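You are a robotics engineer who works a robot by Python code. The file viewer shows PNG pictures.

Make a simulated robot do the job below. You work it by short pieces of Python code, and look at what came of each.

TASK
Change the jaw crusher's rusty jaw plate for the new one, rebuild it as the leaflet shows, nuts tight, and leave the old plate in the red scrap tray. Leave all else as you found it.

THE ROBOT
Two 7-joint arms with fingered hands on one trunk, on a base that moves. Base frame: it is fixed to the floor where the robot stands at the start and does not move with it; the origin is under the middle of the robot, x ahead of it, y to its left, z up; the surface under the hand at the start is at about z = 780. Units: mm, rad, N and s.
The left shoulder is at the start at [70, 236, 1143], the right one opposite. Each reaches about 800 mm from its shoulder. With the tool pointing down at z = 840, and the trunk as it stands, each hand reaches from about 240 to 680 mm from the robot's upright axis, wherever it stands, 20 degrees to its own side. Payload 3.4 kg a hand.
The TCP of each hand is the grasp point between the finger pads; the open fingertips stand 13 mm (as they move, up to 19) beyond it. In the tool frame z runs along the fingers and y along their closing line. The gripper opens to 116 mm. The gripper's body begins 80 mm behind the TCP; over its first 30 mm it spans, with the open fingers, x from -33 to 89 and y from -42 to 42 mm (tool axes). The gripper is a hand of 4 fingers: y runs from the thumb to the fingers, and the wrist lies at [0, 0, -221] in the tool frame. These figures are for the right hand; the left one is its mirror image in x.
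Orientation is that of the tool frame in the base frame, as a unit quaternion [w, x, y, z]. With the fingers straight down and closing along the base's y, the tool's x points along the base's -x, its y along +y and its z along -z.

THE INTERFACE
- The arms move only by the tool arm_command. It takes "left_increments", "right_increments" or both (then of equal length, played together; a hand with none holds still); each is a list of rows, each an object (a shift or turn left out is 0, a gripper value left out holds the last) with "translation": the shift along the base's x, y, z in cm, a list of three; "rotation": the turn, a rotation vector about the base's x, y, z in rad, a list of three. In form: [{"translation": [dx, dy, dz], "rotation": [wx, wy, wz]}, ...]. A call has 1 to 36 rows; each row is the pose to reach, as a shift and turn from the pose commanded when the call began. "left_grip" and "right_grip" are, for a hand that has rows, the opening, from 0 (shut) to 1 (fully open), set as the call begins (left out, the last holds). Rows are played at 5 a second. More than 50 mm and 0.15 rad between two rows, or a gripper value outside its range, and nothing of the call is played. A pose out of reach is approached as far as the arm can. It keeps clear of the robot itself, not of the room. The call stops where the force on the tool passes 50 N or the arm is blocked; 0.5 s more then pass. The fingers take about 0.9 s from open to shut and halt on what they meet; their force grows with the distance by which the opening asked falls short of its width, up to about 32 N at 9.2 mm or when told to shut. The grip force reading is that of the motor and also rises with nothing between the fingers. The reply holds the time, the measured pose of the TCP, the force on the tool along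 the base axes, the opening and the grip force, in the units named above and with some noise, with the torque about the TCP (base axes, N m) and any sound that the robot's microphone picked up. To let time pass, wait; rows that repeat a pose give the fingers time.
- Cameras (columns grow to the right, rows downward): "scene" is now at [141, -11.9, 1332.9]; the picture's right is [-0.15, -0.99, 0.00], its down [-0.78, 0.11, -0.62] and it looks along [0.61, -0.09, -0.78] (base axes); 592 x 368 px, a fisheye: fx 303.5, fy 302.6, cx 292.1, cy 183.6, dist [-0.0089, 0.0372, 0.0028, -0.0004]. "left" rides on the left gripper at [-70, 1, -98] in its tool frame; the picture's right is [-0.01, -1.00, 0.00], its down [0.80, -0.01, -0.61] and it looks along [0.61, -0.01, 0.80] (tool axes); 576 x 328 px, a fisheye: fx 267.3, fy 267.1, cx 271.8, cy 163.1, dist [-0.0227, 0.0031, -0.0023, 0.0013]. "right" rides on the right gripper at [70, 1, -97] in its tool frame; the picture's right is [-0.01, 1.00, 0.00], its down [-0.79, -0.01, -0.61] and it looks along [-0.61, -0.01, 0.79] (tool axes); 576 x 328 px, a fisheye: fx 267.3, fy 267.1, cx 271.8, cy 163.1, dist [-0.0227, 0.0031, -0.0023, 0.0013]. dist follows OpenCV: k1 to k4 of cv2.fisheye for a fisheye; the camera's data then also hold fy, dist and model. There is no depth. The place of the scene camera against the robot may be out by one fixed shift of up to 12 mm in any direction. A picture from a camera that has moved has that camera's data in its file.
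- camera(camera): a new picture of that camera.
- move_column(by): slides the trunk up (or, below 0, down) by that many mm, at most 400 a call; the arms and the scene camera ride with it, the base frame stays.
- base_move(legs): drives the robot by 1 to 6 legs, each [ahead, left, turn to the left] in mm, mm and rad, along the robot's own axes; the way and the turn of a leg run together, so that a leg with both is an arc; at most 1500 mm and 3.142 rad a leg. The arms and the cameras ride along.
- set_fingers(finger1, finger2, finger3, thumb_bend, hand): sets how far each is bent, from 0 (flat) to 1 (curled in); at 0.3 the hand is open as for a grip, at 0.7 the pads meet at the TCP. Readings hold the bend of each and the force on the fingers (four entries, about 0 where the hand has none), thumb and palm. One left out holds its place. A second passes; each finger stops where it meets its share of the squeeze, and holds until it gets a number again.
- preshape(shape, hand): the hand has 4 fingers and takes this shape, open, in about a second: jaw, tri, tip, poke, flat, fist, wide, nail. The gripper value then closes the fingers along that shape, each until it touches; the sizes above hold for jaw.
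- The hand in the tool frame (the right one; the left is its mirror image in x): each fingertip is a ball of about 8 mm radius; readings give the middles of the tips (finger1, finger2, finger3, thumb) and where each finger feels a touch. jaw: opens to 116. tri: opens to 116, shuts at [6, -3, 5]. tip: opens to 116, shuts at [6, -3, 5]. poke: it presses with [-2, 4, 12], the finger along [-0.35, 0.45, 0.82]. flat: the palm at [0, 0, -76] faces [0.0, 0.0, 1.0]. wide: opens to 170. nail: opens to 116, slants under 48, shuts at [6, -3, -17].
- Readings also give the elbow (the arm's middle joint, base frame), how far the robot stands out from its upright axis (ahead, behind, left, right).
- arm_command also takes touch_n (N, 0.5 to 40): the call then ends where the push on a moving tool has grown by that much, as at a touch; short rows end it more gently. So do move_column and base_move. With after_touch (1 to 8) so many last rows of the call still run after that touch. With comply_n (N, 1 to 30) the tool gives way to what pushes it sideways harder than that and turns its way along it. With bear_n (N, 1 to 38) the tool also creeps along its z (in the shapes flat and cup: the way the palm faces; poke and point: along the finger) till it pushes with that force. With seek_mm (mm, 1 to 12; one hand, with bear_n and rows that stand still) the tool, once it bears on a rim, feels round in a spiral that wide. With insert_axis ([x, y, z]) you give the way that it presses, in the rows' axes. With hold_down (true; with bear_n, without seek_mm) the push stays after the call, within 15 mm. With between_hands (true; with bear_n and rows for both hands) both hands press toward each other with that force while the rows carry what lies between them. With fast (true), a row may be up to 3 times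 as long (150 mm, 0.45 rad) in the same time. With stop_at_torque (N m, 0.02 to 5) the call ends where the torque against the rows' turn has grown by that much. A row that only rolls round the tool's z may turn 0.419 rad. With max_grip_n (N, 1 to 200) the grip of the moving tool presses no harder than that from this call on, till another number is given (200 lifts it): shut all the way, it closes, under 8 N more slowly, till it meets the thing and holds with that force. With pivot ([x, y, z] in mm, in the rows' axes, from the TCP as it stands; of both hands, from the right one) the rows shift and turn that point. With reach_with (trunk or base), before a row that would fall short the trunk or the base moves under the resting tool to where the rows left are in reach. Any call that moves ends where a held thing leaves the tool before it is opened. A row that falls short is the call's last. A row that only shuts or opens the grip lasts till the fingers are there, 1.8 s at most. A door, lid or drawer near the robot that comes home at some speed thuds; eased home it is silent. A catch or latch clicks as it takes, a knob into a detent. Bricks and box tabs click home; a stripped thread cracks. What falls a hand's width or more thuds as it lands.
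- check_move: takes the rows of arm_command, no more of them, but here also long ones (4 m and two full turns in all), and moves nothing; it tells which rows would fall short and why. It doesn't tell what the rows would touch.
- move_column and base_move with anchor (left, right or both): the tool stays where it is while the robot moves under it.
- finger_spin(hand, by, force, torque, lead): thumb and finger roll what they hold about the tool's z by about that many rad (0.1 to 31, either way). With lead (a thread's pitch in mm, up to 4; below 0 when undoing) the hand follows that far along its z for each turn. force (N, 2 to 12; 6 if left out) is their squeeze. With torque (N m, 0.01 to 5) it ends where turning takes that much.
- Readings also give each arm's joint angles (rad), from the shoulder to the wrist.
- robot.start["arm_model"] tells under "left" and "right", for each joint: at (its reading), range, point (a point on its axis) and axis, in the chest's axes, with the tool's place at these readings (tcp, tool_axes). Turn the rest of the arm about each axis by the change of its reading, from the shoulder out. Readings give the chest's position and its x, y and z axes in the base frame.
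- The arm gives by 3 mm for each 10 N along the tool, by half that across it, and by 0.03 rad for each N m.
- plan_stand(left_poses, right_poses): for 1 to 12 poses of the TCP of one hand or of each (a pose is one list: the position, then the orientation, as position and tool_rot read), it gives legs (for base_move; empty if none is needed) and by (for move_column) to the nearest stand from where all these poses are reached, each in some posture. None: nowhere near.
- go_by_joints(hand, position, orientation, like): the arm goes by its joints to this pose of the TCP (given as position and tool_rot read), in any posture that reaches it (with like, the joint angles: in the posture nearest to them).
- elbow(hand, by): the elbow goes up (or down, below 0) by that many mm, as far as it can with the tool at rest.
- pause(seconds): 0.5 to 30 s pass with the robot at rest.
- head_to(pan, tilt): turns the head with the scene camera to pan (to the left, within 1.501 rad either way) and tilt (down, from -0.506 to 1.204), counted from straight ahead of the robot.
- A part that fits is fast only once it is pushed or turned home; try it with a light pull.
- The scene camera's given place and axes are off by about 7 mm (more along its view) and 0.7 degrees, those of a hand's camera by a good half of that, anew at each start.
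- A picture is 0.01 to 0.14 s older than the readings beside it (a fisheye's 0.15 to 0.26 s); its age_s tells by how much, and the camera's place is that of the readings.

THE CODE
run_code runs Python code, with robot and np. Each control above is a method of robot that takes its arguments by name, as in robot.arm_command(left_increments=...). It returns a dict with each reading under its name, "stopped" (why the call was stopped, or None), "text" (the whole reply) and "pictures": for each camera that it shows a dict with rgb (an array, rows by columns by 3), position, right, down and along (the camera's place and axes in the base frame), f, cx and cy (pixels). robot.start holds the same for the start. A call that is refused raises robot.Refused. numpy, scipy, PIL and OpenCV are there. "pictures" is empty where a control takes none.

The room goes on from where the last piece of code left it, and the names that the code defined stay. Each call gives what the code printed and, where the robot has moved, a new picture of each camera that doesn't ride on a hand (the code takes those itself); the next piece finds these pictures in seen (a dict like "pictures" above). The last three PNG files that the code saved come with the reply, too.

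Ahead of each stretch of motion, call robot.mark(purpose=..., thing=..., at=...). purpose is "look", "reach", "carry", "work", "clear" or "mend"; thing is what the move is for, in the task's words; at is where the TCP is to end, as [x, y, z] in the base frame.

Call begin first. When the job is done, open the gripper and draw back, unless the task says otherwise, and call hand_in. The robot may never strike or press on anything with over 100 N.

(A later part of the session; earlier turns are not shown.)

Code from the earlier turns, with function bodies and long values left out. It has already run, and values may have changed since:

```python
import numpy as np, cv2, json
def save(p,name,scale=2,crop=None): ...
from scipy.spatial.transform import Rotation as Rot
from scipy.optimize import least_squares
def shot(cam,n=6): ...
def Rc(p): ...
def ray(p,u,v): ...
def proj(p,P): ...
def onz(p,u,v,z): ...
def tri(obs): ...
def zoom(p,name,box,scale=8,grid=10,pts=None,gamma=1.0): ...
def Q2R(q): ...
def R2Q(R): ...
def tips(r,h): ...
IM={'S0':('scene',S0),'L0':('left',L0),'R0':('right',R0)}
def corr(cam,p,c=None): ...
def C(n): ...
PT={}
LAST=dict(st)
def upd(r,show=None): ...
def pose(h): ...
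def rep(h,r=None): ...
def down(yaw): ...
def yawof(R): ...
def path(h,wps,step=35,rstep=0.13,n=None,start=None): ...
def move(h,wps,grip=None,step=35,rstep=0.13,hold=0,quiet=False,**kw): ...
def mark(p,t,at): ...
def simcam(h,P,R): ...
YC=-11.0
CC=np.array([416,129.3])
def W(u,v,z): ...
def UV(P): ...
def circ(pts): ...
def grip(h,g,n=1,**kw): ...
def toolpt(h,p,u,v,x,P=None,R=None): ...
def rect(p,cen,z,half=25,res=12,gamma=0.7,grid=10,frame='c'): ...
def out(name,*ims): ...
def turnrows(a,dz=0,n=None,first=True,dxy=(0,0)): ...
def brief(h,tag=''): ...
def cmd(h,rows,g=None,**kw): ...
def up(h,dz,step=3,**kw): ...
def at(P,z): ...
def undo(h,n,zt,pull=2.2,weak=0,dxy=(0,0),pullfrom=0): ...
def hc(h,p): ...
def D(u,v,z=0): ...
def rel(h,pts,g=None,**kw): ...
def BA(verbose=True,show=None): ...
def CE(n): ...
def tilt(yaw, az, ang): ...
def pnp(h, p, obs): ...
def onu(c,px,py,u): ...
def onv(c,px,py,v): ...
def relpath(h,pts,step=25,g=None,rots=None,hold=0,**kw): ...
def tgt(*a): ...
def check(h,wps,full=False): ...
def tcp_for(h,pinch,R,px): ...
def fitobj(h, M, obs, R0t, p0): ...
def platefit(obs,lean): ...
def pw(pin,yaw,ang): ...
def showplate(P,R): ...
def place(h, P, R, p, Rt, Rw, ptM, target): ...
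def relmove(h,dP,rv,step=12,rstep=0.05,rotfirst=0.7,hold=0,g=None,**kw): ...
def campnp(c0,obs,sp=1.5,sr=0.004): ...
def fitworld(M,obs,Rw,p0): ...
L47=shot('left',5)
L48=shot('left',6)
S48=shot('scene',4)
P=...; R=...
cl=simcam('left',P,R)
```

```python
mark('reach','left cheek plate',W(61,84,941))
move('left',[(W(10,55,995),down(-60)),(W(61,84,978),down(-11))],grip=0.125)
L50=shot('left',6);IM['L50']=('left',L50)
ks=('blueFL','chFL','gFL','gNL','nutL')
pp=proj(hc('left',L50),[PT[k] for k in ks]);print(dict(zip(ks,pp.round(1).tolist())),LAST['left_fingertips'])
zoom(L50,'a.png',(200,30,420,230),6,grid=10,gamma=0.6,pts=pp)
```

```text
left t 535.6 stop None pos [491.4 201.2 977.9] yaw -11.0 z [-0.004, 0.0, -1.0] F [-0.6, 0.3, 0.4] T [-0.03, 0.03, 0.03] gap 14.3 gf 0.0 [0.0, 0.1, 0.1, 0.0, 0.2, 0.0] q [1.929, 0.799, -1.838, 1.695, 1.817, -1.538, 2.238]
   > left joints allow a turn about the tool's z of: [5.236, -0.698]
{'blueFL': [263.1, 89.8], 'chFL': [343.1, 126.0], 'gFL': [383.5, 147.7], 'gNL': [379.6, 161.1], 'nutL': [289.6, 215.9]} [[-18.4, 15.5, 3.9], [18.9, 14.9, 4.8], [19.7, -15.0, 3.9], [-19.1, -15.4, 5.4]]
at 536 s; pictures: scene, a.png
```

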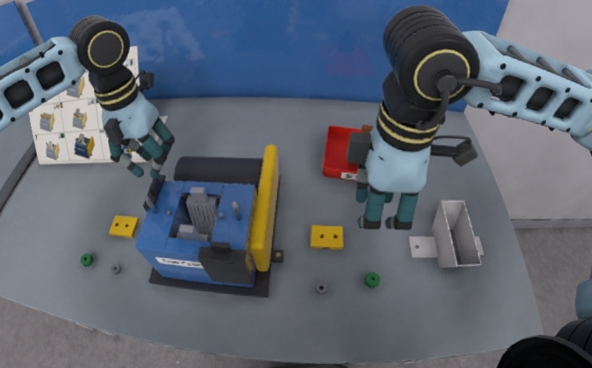

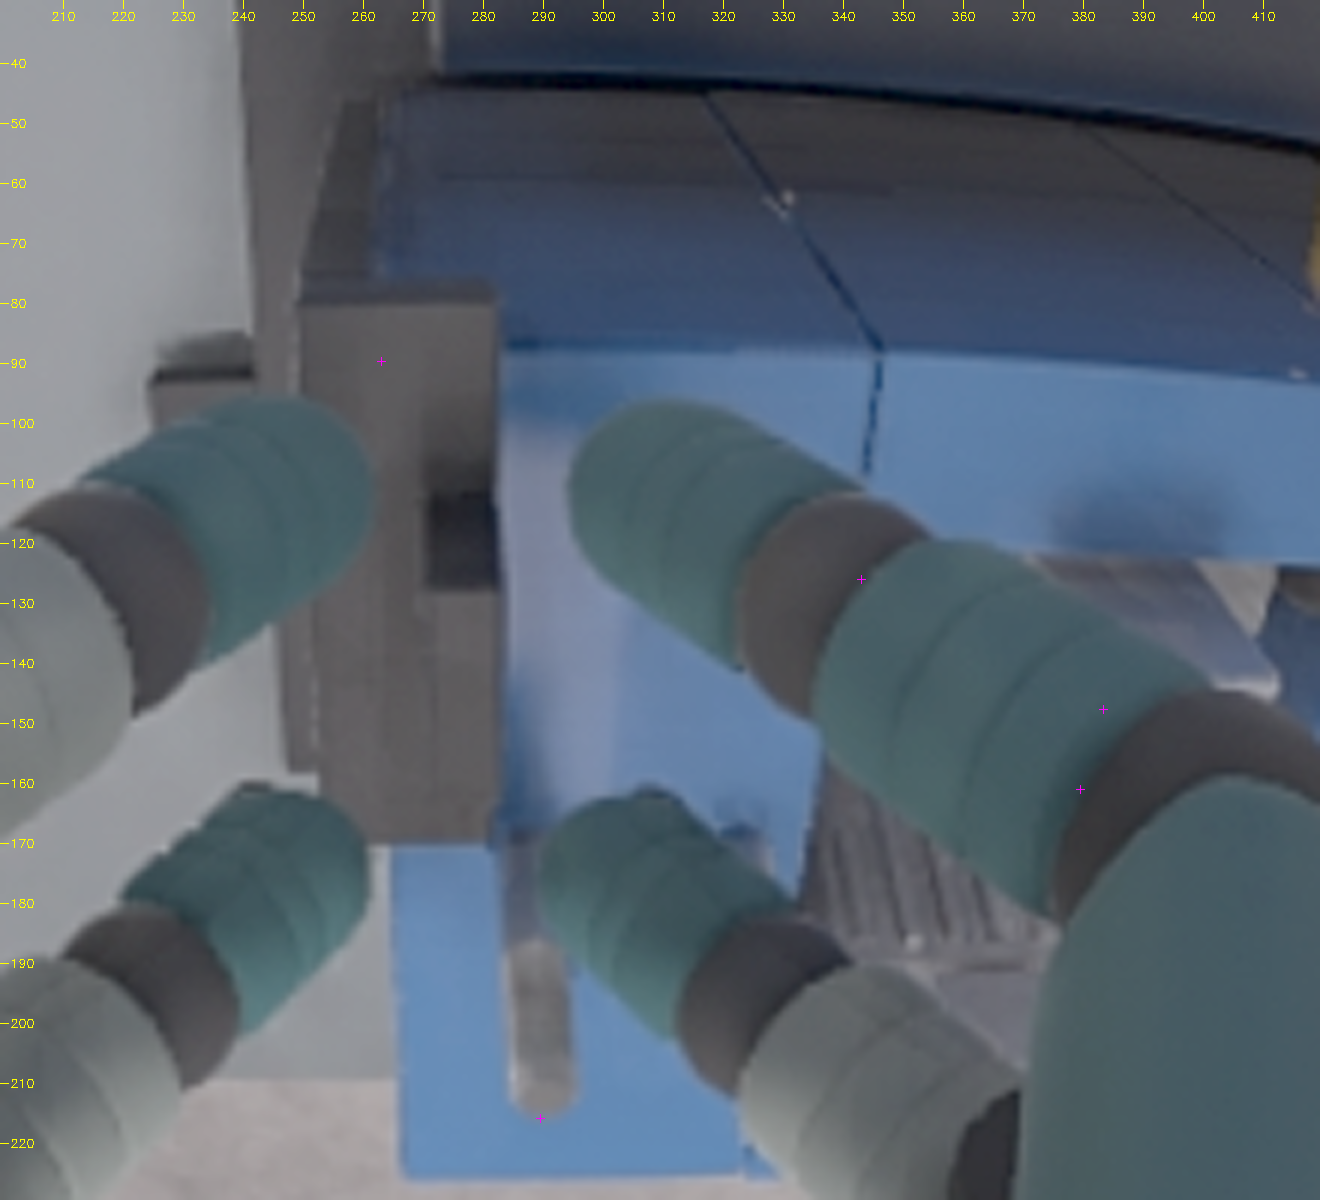

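```python
CM={'tFo':(13.7,3.85,0),'tFi':(13.7,-3.85,0),'tNo':(-13.7,3.85,0),'tNi':(-13.7,-3.85,0),'fFo':(13.7,3.85,-19.3),'fFi':(13.7,-3.85,-19.3),
'hFo':(35.3,16.6,-19.3),'hFi':(35.3,-3.85,-19.3),'hNo':(-35.3,16.6,-19.3),'hNi':(-35.3,-3.85,-19.3),'uFi':(35.3,-3.85,-25.2),'uFp':(35.3,9.2,-25.2),
'bFo':(35.3,16.6,-117),'bFi':(35.3,9.2,-117),'bNo':(-35.3,16.6,-117),'bNi':(-35.3,9.2,-117)}
def fitobj(h,M,obs,R0t,p0,sr=(.1,.1,.1)):
    c=simcam(h,np.zeros(3),np.eye(3))
    def f(x):
        R=Rot.from_rotvec(x[3:]).as_matrix()@R0t
        return np.r_[np.concatenate([(proj(c,p0+x[:3]+R@np.array(M[k]))-[u,v])/0.5 for k,u,v in obs]),x[:3]/10,x[3:]/np.array(sr)]
    s=least_squares(f,np.zeros(6));print('fit res',(s.fun[:-6]*0.5).round(1),'p',p0+s.x[:3],'rot',np.degrees(s.x[3:]))
    return p0+s.x[:3],Rot.from_rotvec(s.x[3:]).as_matrix()@R0t
RcL=np.array([[-1.,0,0],[0,1,0],[0,0,-1]])
p,Rt=fitobj('left',CM,[('hFo',249.3,80),('hFi',282.3,80),('hNo',252.7,170),('hNi',282.3,170),('tFo',270,127.7),('tFi',283,127.7),('fFo',270.3,112),('fFi',282,112),('bFo',256.5,46.5),('bFi',262.5,46.5)],RcL,np.array([19,0,35.]),(.01,.01,.02))
P,R=pose('left');print(UV(P+R@p))
```

```text
fit res [-0.5  1.1  0.2  0.6  0.9  0.7 -1.4  0.5  0.2 -0.9  0.4 -1.  -0.2 -0.1
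 -0.  -0.2 -0.6 -0.3  1.2 -0.4] p [17.2 -1.2 34.4] rot [-0.5 -0.3 -1. ]
[ 42.9  83.7 943.6]
at 536 s; pictures: none, as the robot has not moved
```

```python
d=R@np.array([-1.8,-0.9,0]);
rel('left',[d*0.7+[0,0,-12],d+[0,0,-25],d+[0,0,-30]])
r=up('left',-9,1.5,touch_n=2.5)
r=rel('left',[[0,0,0.3]]*2,0,max_grip_n=26);print(r['left_fingertips'],r.get('left_touch'))
r=upd(robot.set_fingers(hand='left',finger1=0.3,thumb_bend=0.3));brief('left');print(r['left_fingertips'],r['left_bend'],r.get('left_touch'))
L51=shot('left',4);IM['L51']=('left',L51)
zoom(L51,'a.png',(190,30,400,230),5,grid=10,gamma=0.6)
```

```text
t 536.6 None [493.7 197.8 948.7] yaw -11.1 F [-0.4, 0.2, -0.4] T [-0.01, -0.03, -0.03] gap 14.3 [0.1, 0.0, 0.0, 0.1, 0.0, 0.0]
up t 538.5 stopped in row 6 (left hand): the force on the tool changed by as much as was asked; the commanded pose now lies on the row's line, as far along as the tool got [494.8 197.7 941.1] yaw -11.1 F [-0.5, -0.2, 1.0] T [0.01, -0.02, -0.01] gap 14.1 [0.5, 0.0, 0.1, 0.0, 0.1, 0.0]
 t 539.8 None [493.9 199.1 940.2] yaw -11.1 F [-0.6, 1.2, -1.4] T [0.0, -0.03, -0.05] gap 1.2 [0.0, 23.1, 22.3, 0.0, 0.0, 0.1]
[[-19.0, 4.2, 4.2], [19.3, 9.0, 3.8], [19.6, -8.7, 3.3], [-19.6, -4.0, 2.7]] [None, [18.5, 5.5, 3.5], [19.1, -3.9, 4.2], None]
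 t 541.1 None [494.  199.  940.6] yaw -11.1 F [-0.3, 0.4, 0.2] T [-0.03, -0.03, 0.0] gap 81.4 [0.0, 12.3, 11.9, 0.0, 0.0, 0.1]
[[-18.0, 31.3, 9.3], [18.9, 9.4, 4.3], [19.6, -8.7, 3.3], [-17.9, -64.6, 4.7]] [0.53, 0.69, 0.7, 0.3] [None, [18.9, 4.7, 5.6], [19.1, -3.2, 3.9], None]
at 541 s; pictures: scene, a.png
```

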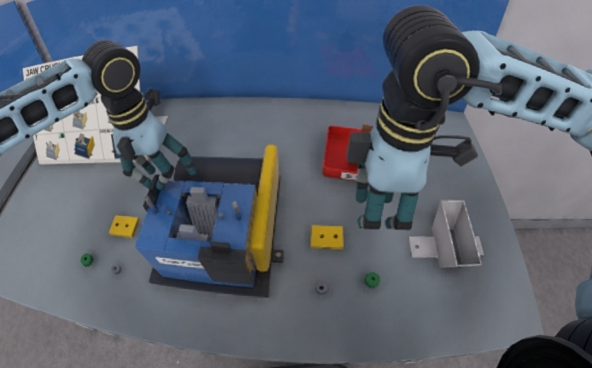

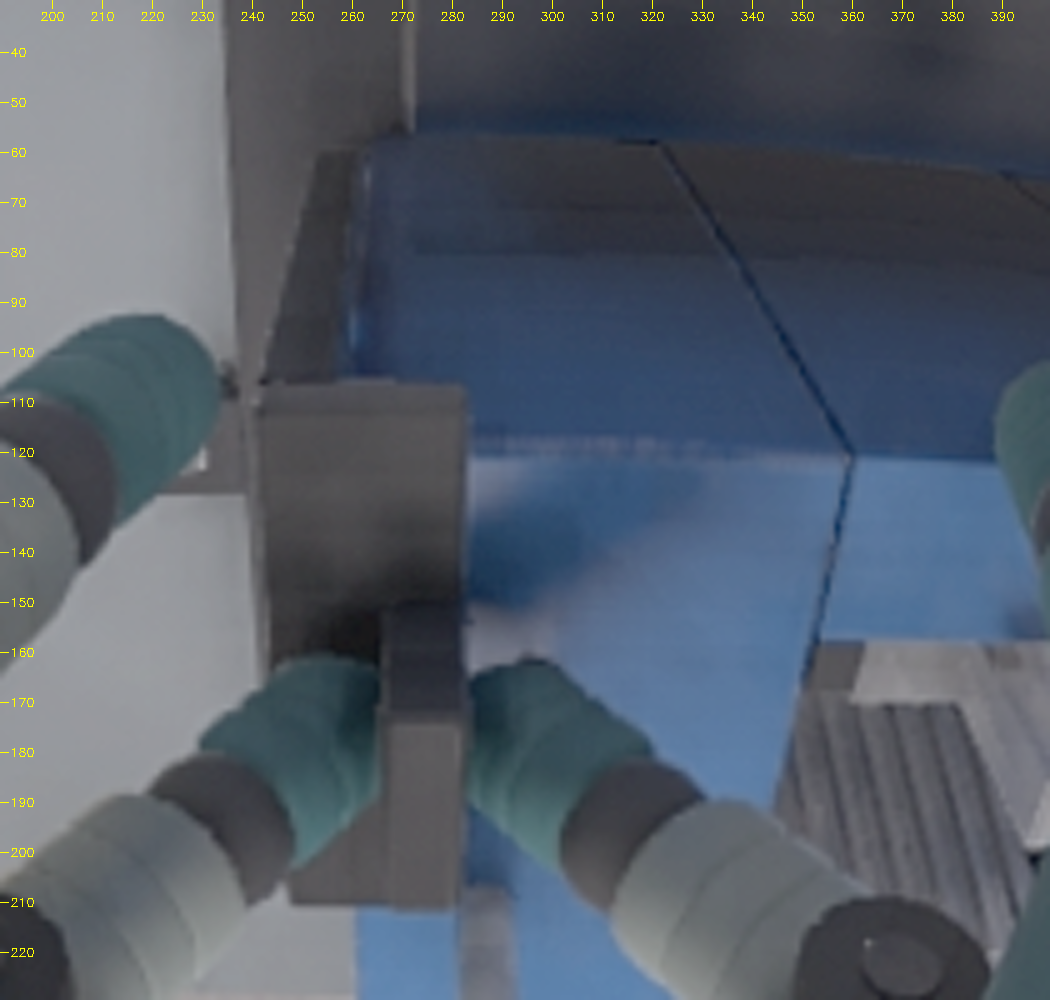

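```python
import inspect
print(CM); print(RcL)
print({k:np.round(UV(v),1) for k,v in PT.items()})
```

```text
{'tFo': (13.7, 3.85, 0), 'tFi': (13.7, -3.85, 0), 'tNo': (-13.7, 3.85, 0), 'tNi': (-13.7, -3.85, 0), 'fFo': (13.7, 3.85, -19.3), 'fFi': (13.7, -3.85, -19.3), 'hFo': (35.3, 16.6, -19.3), 'hFi': (35.3, -3.85, -19.3), 'hNo': (-35.3, 16.6, -19.3), 'hNi': (-35.3, -3.85, -19.3), 'uFi': (35.3, -3.85, -25.2), 'uFp': (35.3, 9.2, -25.2), 'bFo': (35.3, 16.6, -117), 'bFi': (35.3, 9.2, -117), 'bNo': (-35.3, 16.6, -117), 'bNi': (-35.3, 9.2, -117)}
[[-1.  0.  0.]
 [ 0.  1.  0.]
 [ 0.  0. -1.]]
{'nutL': array([ -0. ,  74.4, 962.4]), 'hopNL': array([ -74.2,   28.4, 1000.1]), 'hopNR': array([ -73.6,  -28.2, 1000.3]), 'hopFL': array([  74.4,   29.5, 1000.5]), 'hopFR': array([  74.5,  -28.2, 1001.5]), 'blueNL': array([-68.5,  91.5, 919.4]), 'blueFL': array([ 69.7,  92.6, 918.6]), 'baseNL': array([-84.7, 120.6, 786.7]), 'leafTR': array([ 380.4,  241.8, 1047.7]), 'leafBR': array([231.2, 237.8, 788.2]), 'flFR': array([ 25.1, -88.2, 932.3]), 'tabFL': array([327.9,  55.9, 901.5]), 'tabNL': array([305.2,  59.7, 900.9]), 'tabNR': array([304.5,  48.8, 900.2]), 'leafTL': array([ 364.4,  665. , 1045.4]), 'g36': array([ 366. ,  252.4, 1018.8]), 'g2356': array([318. , 384. , 942.7]), 'faTL': array([267. , 343.6, 854. ]), 'faBL': array([234.7, 341.8, 792.2]), 'flFL': array([ 24.3,  90.6, 932.9]), 'flNL': array([-23.9,  88.9, 935.2]), 'shNL': array([291.3,  65.1, 870.7]), 'footNL': array([291.7,  66.5, 782.2]), 'nutLc': array([ -0.1,  74.9, 960.1]), 'nutR': array([  0.5, -73.7, 962.7]), 'rNR': array([-41.6, -11.6, 940.7]), 'rNL': array([-41.6,  12. , 941.5]), 'rFR': array([-30.4, -11.2, 940.7]), 'rFL': array([-30.3,  12.3, 941.9]), 'gFR': array([ 41.8, -11.3, 940.8]), 'gNR': array([ 30.5, -11.3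, 940.7]), 'gFL': array([ 41.8,  12.4, 941.4]), 'gNL': array([ 30.6,  12.4, 941.4]), 'clFI': array([ 13.5,  13.7, 938.6]), 'clNI': array([-13.5,  13.7, 938.2]), 'clFO': array([ 13.3,  21.5, 938.7]), 'clNO': array([-13.5,  21.1, 939.1]), 'crFO': array([ 13.9, -19.8, 939.6]), 'crNO': array([-13.8, -20.2, 938.8]), 'crNI': array([-13.4, -12.4, 939.3]), 'chNR': array([-44.4, -36.2, 920.1]), 'chFR': array([ 45.1, -35.5, 919.1]), 'chNL': array([-44.7,  36.3, 919.7]), 'chFL': array([ 44.9,  36.8, 920. ]), 'dowL': array([ -0. ,  46.5, 928.8]), 'dowR': array([  0.2, -45.5, 928.7]), 'cheekL_FO': array([ 35.5,  35. , 920. ]), 'cheekL_FI': array([ 33.3,  15.7, 917.4]), 'crFI': array([ 13.6, -11.9, 939.4]), 'tabFR': array([325. ,  44.6, 902.1])}
at 541 s; pictures: none, as the robot has not moved
```

```python
IM['L52']=hc('left',shot('left',6)); IM['S52']=corr('scene',shot('scene',6))
zoom(IM['L52'],'a.png',(0,0,576,328),2,40,gamma=0.8)
zoom(IM['S52'],'b.png',(100,60,400,300),4,20,gamma=0.8)
print(UV(pose('left')[0]), UV(pose('right')[0]))
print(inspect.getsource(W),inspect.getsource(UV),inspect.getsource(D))
```

```text
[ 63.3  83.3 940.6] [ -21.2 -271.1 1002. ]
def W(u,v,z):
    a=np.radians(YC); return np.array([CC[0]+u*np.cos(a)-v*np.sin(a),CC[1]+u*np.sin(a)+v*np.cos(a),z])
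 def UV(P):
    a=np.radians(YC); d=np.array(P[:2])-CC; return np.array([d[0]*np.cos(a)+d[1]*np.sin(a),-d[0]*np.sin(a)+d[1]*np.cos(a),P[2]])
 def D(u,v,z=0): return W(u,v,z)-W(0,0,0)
at 541 s; pictures: a.png, b.png
```

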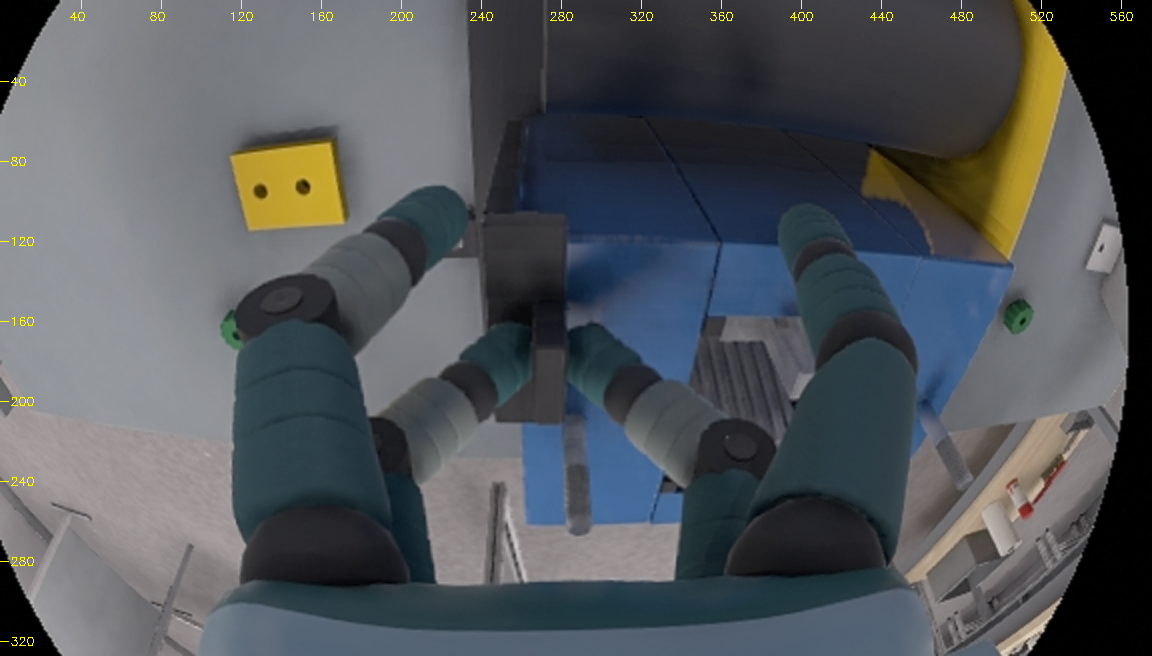

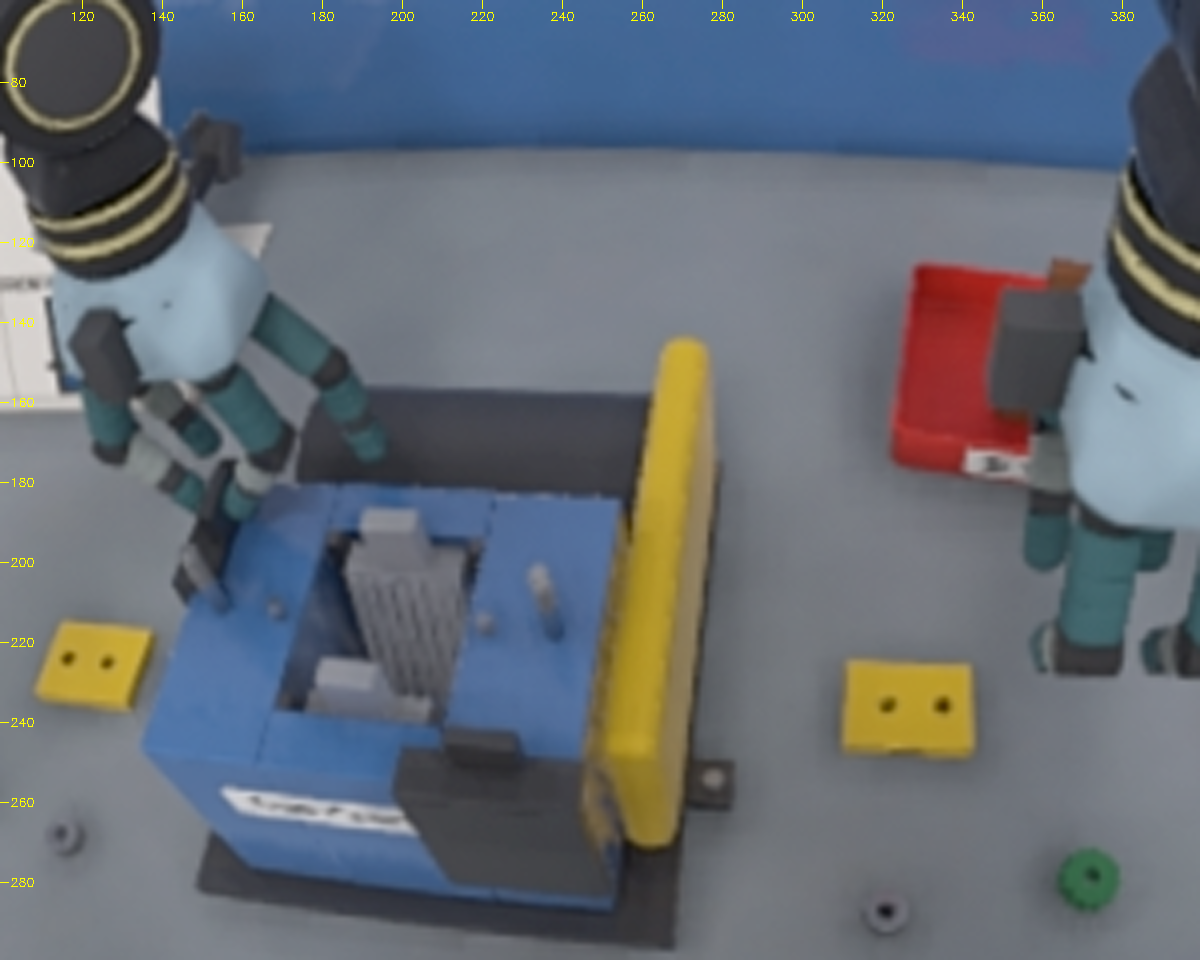

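```python
mark('carry','left cheek plate',W(19,17.7,935))
r=upd(robot.set_fingers(finger1=0.2,thumb_bend=0.2,hand='left'))
print(r['time'],r['left_bend'],r['left_finger forces'],r['left_fingertips'])
```

```text
542.1 [0.31, 0.68, 0.7, 0.19] [0.1, 11.9, 10.5, 0.0, 0.0, 0.1] [[-19.2, 65.9, 3.3], [19.4, 10.8, 5.1], [19.6, -8.7, 3.3], [-17.9, -75.0, 0.6]]
at 542 s; pictures: scene
```

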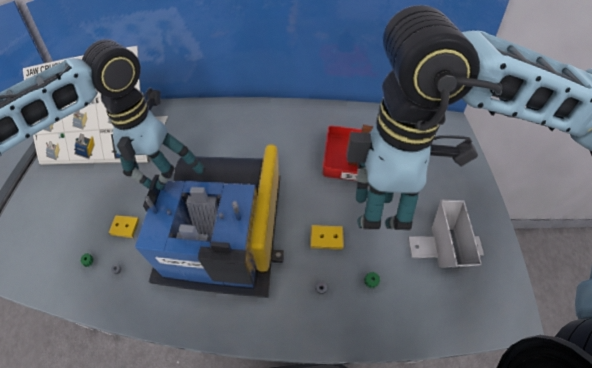

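```python
r=relpath('left',[D(0,1,5),D(2,10,14),D(5,16,35)],step=7)
print(r['left_bend'],r['left_touch'])
if r['stopped'] is None and r['left_contact_force'][2]<-3:
    r=relpath('left',[D(3,0,60),D(3,-8,83),D(1,-42,86),D(-22,-62,84),D(-49,-68,78)],step=18,hold=2)
    print(r['left_bend'],r['left_touch'],UV(pose('left')[0]))
IM['L53']=hc('left',shot('left',6)); IM['S53']=corr('scene',shot('scene',6))
zoom(IM['L53'],'a.png',(180,60,420,260),5,20,gamma=0.7)
zoom(IM['S53'],'b.png',(120,90,280,260),6,20,gamma=0.7)
```

```text
t 544.7 None [501.6 213.3 977.5] yaw -10.9 F [0.8, -0.8, -5.0] T [-0.04, -0.11, 0.0] gap 127.9 [0.1, 10.5, 9.8, 0.1, 0.1, 0.1]
[0.29, 0.67, 0.7, 0.19] [None, [18.2, 6.0, 5.6], [18.9, -3.3, 4.1], None]
 t 547.7 None [ 440.   153.6 1054.7] yaw -10.9 F [-0.5, -0.2, -5.5] T [-0.05, -0.1, -0.02] gap 127.9 [0.1, 10.6, 9.7, 0.1, 0.1, 0.0]
[0.29, 0.67, 0.7, 0.19] [None, [19.3, 6.4, 4.4], [19.0, -1.8, 3.8], None] [  18.9   28.4 1054.7]
at 548 s; pictures: scene, a.png, b.png
```

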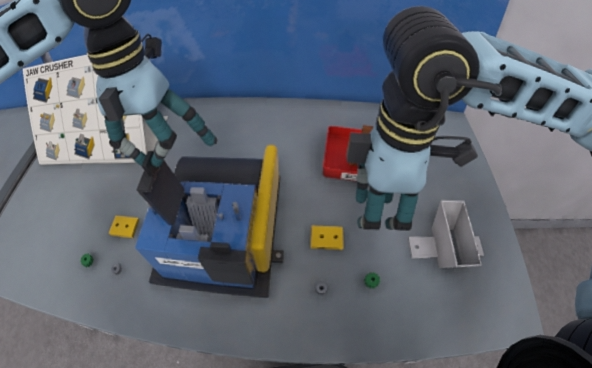

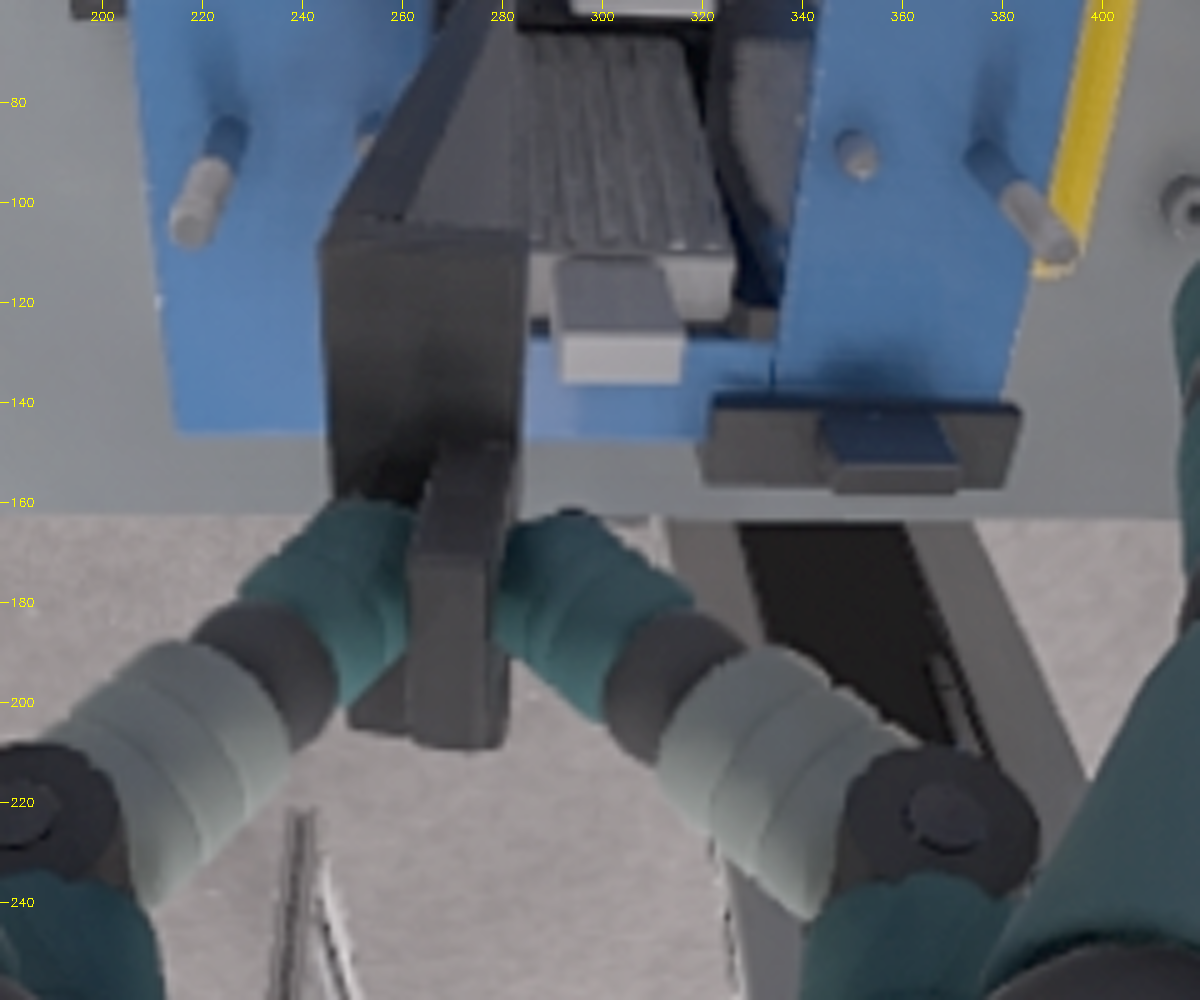

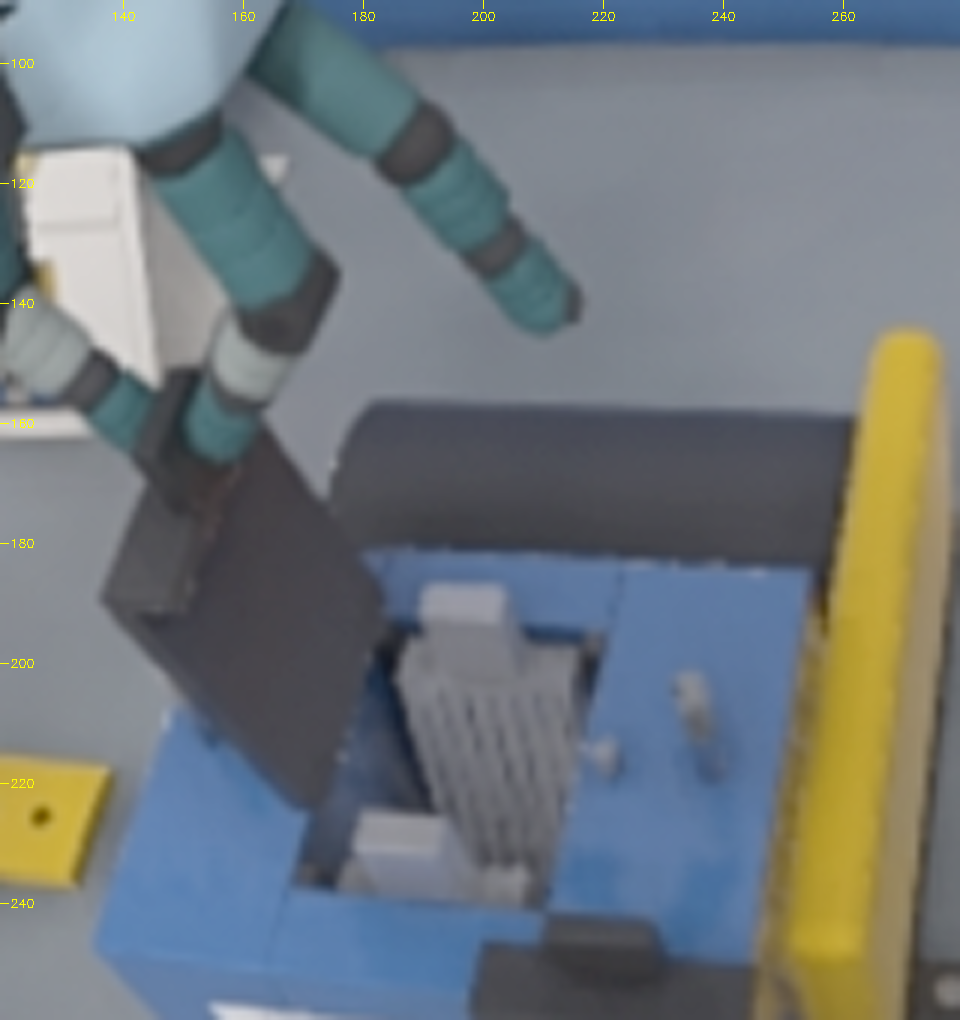

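```python
zoom(IM['L53'],'a.png',(235,20,355,130),9,10,gamma=0.55,pts=[proj(IM['L53'],PT[k]) for k in ['gFR','gNR','gFL','gNL','chFL','chFR','chNR','dowR','dowL']])
zoom(IM['S53'],'b.png',(130,140,230,245),10,10,gamma=0.55,pts=[proj(IM['S53'],PT[k]) for k in ['gFR','gNR','gFL','gNL','chFL','chFR','chNR','chNL','dowR','dowL']])
zoom(IM['L53'],'c.png',(235,130,305,220),10,10,gamma=0.55)
print({k:proj(IM['L53'],PT[k]).round(1).tolist() for k in ['gFR','gNR','gFL','gNL','chFL','chFR','chNR','dowR','dowL','nutL','nutR','blueNL','blueFL']})
```

```text
{'gFR': [322.8, 52.8], 'gNR': [321.7, 65.4], 'gFL': [294.1, 51.3], 'gNL': [293.5, 64.2], 'chFL': [264.5, 42.0], 'chFR': [344.8, 45.7], 'chNR': [334.4, 130.1], 'dowR': [351.7, 94.7], 'dowL': [253.3, 91.6], 'nutL': [216.8, 107.7], 'nutR': [391.8, 112.5], 'blueNL': [214.0, 147.5], 'blueFL': [200.8, 17.5]}
at 548 s; pictures: a.png, b.png, c.png
```

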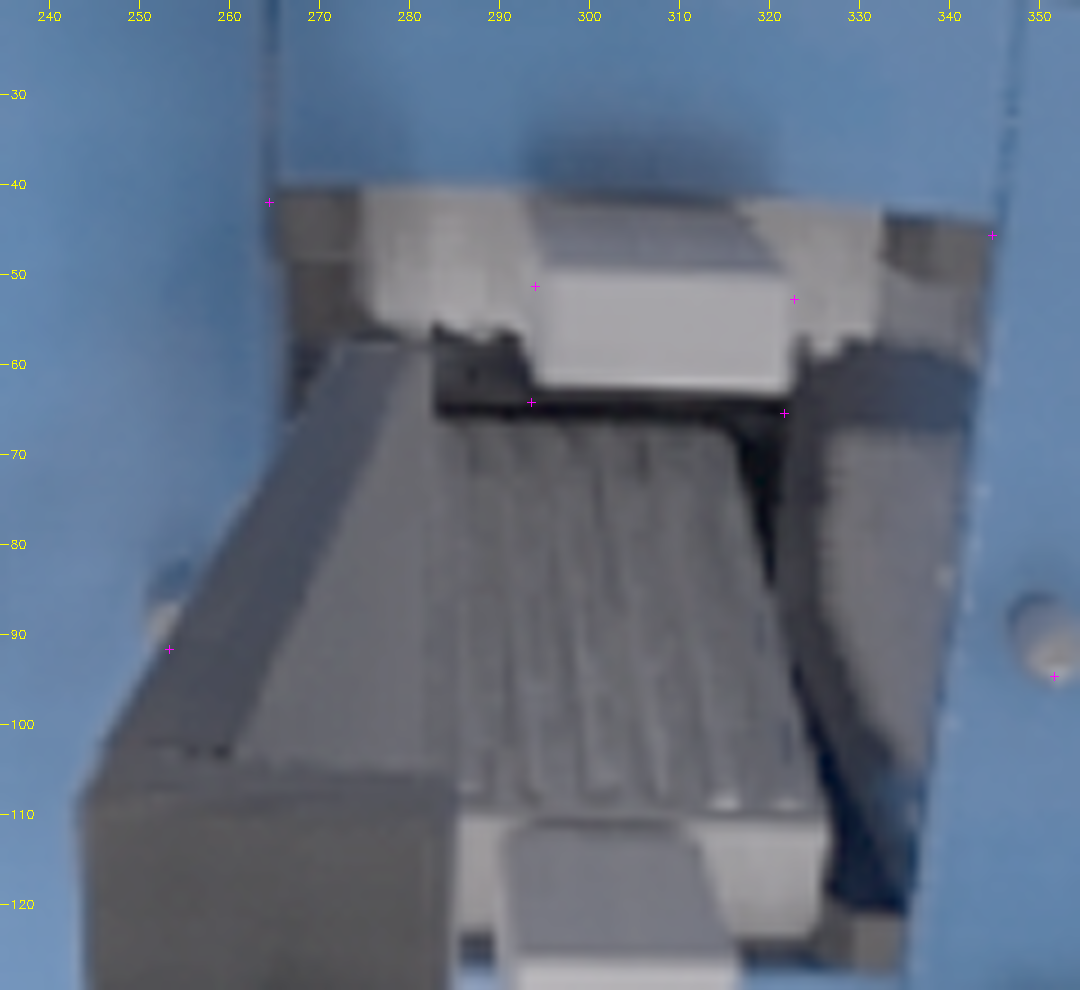

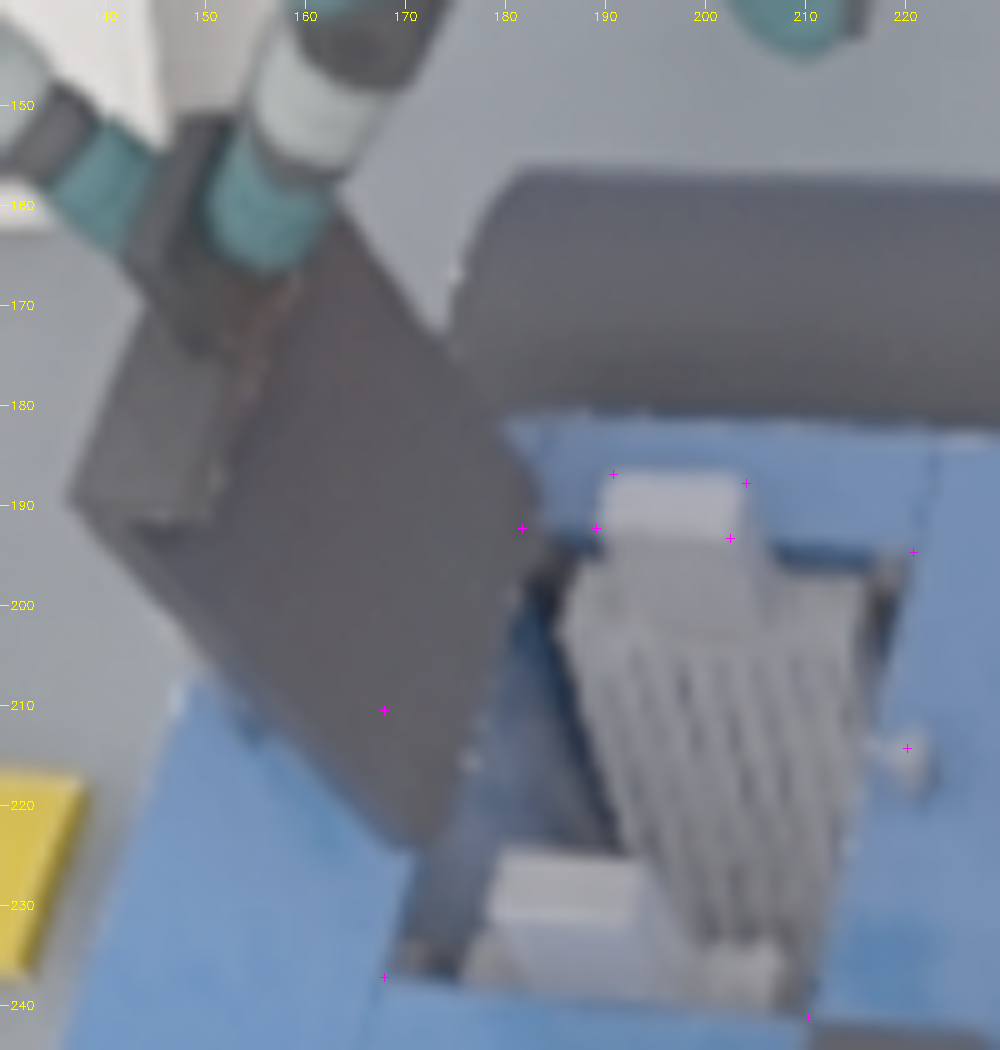

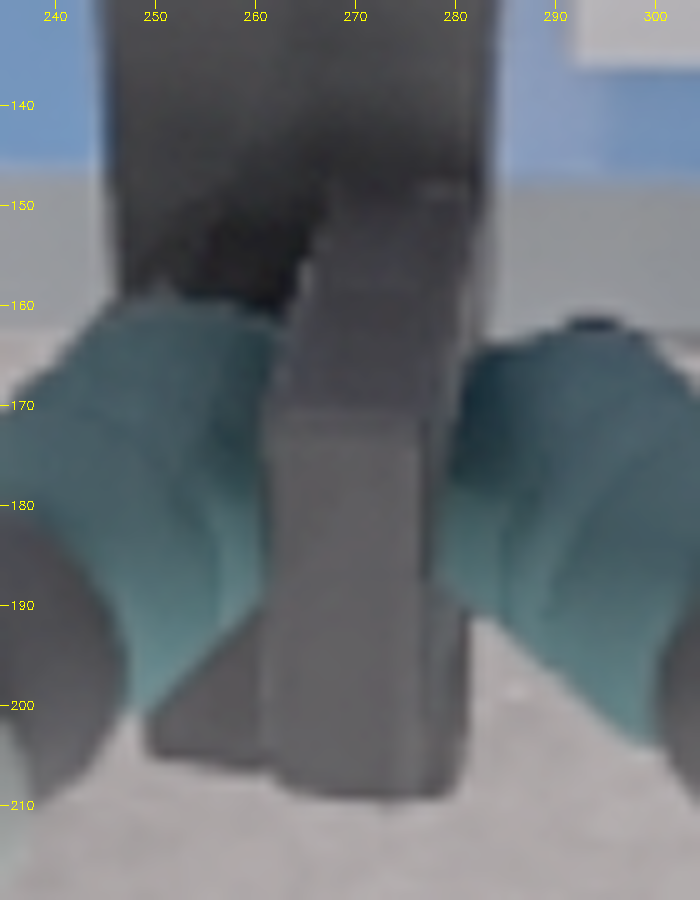

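```python
Pt,Rt_=pnp('left',IM['L53'],[('gFR',323,50.5),('gNR',322.5,63),('gFL',295,49.5),('gNL',294.3,62.3),('chFL',265,40),('chFR',345.3,43.7),('chNR',334.7,127.5),('dowR',352,92.3),('nutL',217.3,105.3),('nutR',391.8,109.5),('blueNL',214.3,146)])
print(UV(Pt))
cl=simcam('left',Pt,Rt_)
cs=campnp(IM['S53'],[('gFL',190.2,186.5),('gFR',203.7,187),('chNL',167.7,237),('chNR',210.3,241.3),('dowR',220,214)])
RwL=Rot.from_euler('z',YC,degrees=True).as_matrix()
pw,Rw=fitworld(CM,[(cl,'tFo',261.3,171.5),(cl,'tFi',276.8,171.8),(cl,'hFo',243,108.5),(cl,'hFi',285.3,109.5),(cl,'uFp',260,103),(cl,'bFo',271.8,57.5),(cl,'bFi',280,57.8),(cl,'hNo',248.8,205.5),(cs,'hNo',136,189),(cs,'hNi',151,191),(cs,'bNi',173,224.5),(cs,'bFi',184,190)],RwL,W(0,28,1058))
print(np.degrees(Rot.from_matrix(RwL.T@Rw).as_rotvec()))
print([UV(onz(cl,u,v,z)).round(1) for u,v,z in [(275,48,912),(276,55.5,912),(274.3,41,912),(265.5,48,912),(266,57,912),(274,57,912)]])
```

```text
res [ 0.3  0.  -0.4  0.1 -0.4 -0.4 -0.2 -0.4 -0.   0.  -0.3 -0.1  0.1  0.4
  0.   0.2  0.3  0.   0.4  0.5  0.3 -0.3] d [-1.3  1.1  1.3] [-0.2  0.1 -0.1]
[  17.5   29.3 1056. ]
cam res 0.48 [ 0.2  0.  -0.5]
fit res [ 0.8 -2.4  1.2 -1.1  0.   0.4 -1.5  2.1 -0.3  1.6  0.1 -1.   0.8 -0.9
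  1.1 -0.1 -0.5  0.3 -3.5 -2.5 -0.4  1.9 -0.6 -0.5]
{'tFo': [11.1, 35.9, 1057.5], 'tFi': [11.1, 28.3, 1058.7], 'tNo': [-16.3, 35.6, 1057.1], 'tNi': [-16.3, 28.0, 1058.3], 'fFo': [11.4, 32.9, 1038.5], 'fFi': [11.5, 25.3, 1039.7], 'hFo': [32.9, 45.8, 1036.9], 'hFi': [33.1, 25.6, 1040.0], 'hNo': [-37.7, 45.0, 1035.7], 'hNi': [-37.5, 24.8, 1038.8], 'uFi': [33.2, 24.7, 1034.2], 'uFp': [33.1, 37.6, 1032.2], 'bFo': [34.7, 30.7, 940.4], 'bFi': [34.8, 23.4, 941.5], 'bNo': [-35.9, 29.9, 939.2], 'bNi': [-35.8, 22.6, 940.3]}
[-8.9 -1.   0.6]
[array([ 35.6,  27.7, 912. ]), array([ 28.3,  26.6, 912. ]), array([ 42.4,  28.5, 912. ]), array([ 35.5,  36.4, 912. ]), array([ 26.7,  35.9, 912. ]), array([ 26.7,  28.5, 912. ])]
at 548 s; pictures: none, as the robot has not moved
```

```python
IM['R29']=hc('right',shot('right',6))
S=IM['S53']
# rectify the plane u=-76.5 (outer face of the parked right cheek)
vs=np.arange(-5,-105,-0.125);zs=np.arange(950,800,-0.125)
V,Z=np.meshgrid(vs,zs)
a=np.radians(YC);U=np.full_like(V,-75.5)
X=CC[0]+U*np.cos(a)-V*np.sin(a);Y=CC[1]+U*np.sin(a)+V*np.cos(a)
m=proj(cs,np.stack([X,Y,Z],-1)).astype(np.float32)
im=cv2.remap(S['rgb'],m[...,0],m[...,1],cv2.INTER_CUBIC);im=(255*(im/255.)**0.6).astype(np.uint8).copy()
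for z in range(810,950,10): cv2.putText(im,str(z),(2,int((950-z)*8)+4),0,0.4,(255,255,0),1)
for v in range(-10,-105,-10): cv2.putText(im,str(v),(int((-5-v)*8)-10,12),0,0.4,(255,255,0),1)
out('a.png',im)
zoom(IM['R29'],'b.png',(0,0,576,328),2,40,gamma=0.7)
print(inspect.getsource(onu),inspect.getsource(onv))
```

```text
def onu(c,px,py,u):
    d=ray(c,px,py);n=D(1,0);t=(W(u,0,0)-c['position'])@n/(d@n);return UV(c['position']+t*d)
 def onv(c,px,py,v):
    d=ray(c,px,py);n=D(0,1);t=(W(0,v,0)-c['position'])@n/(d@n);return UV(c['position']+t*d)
at 548 s; pictures: a.png, b.png
```

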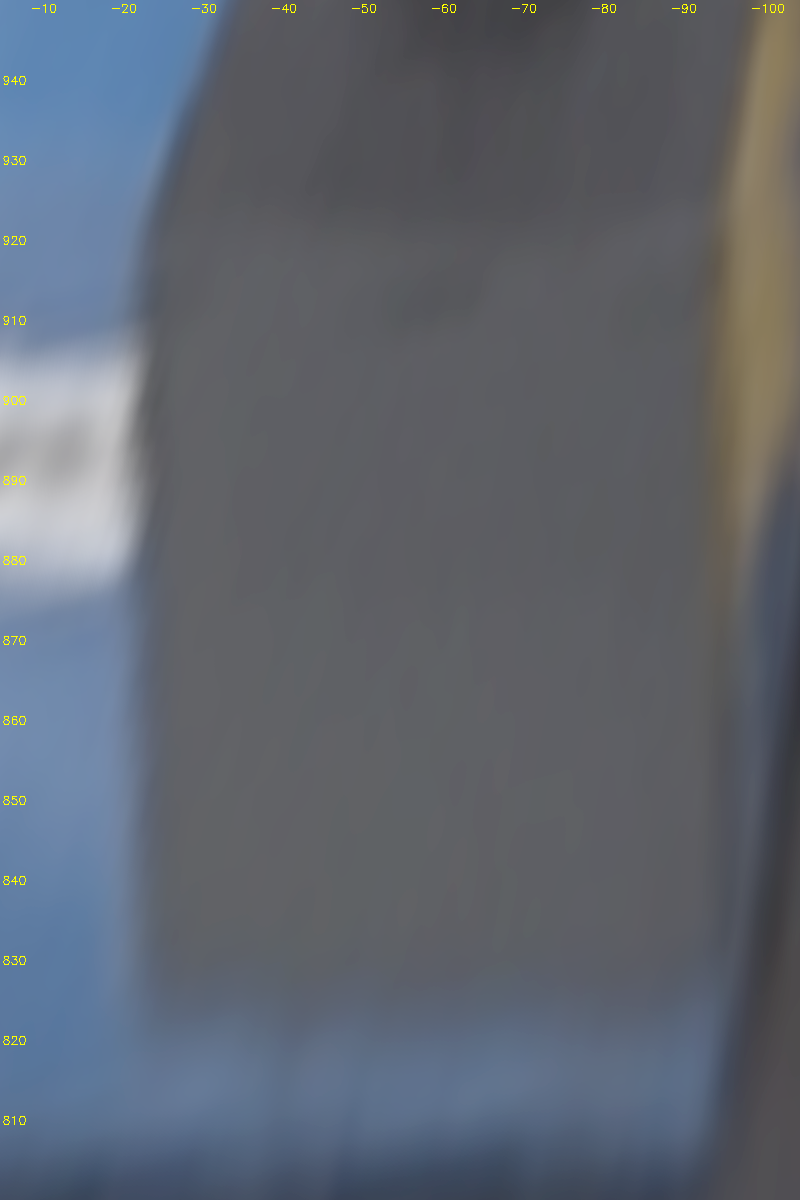

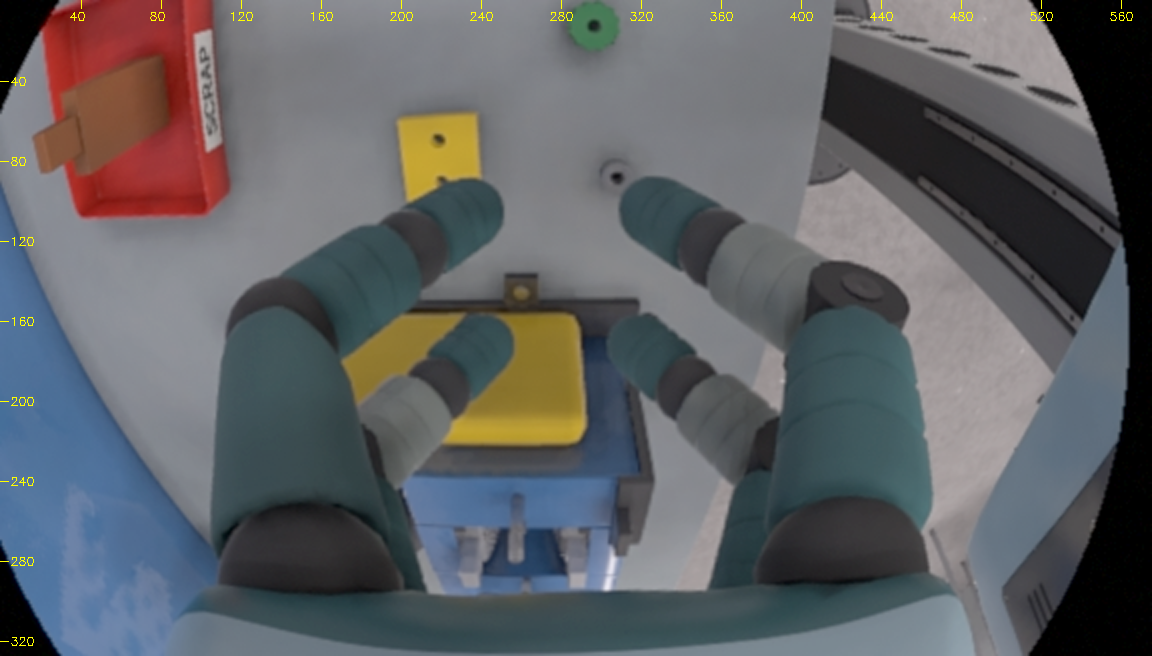

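```python
p=hc('left',shot('left',16))
im=p['rgb'][35:120,236:300].astype(float)
im=np.clip((im-20)/(120-20),0,1)*255
q=dict(p);q['rgb']=p['rgb'].copy();q['rgb'][35:120,236:300]=im.astype(np.uint8)
zoom(q,'a.png',(236,35,300,120),13,5)
print(p['rgb'][56:68,268:288].mean(2).round().astype(int))
```

```text
[[24 24 24 24 25 24 23 23 24 29 40 55 62 71 71 26 48 80 93 83]
 [22 22 22 24 28 28 21 19 20 21 21 32 46 53 48 18 16 22 32 51]
 [19 19 22 28 36 35 34 37 41 42 43 35 36 38 35 26 23 21 19 22]
 [16 15 18 28 40 32 32 34 37 37 37 36 41 46 45 31 29 24 19 18]
 [16 17 22 30 38 31 32 35 36 37 36 38 44 52 54 30 23 20 17 15]
 [13 15 26 33 32 31 34 35 36 36 37 43 48 53 54 28 24 22 17 10]
 [17 25 31 32 31 31 34 35 36 36 39 47 51 55 54 26 20 20 18 13]
 [21 31 33 31 31 32 34 35 35 37 45 50 54 56 54 21 16 17 17 17]
 [21 30 32 33 32 33 34 35 35 36 48 52 55 56 53 18 12 13 13 13]
 [25 30 33 33 33 33 35 34 35 38 48 53 55 55 53 17  6  5  6  5]
 [35 34 32 33 34 34 34 35 37 43 52 54 54 54 53 30 18 14 15 15]
 [34 33 33 33 32 33 33 34 37 46 54 54 53 53 54 50 42 32 26 30]]
at 548 s; pictures: a.png
```

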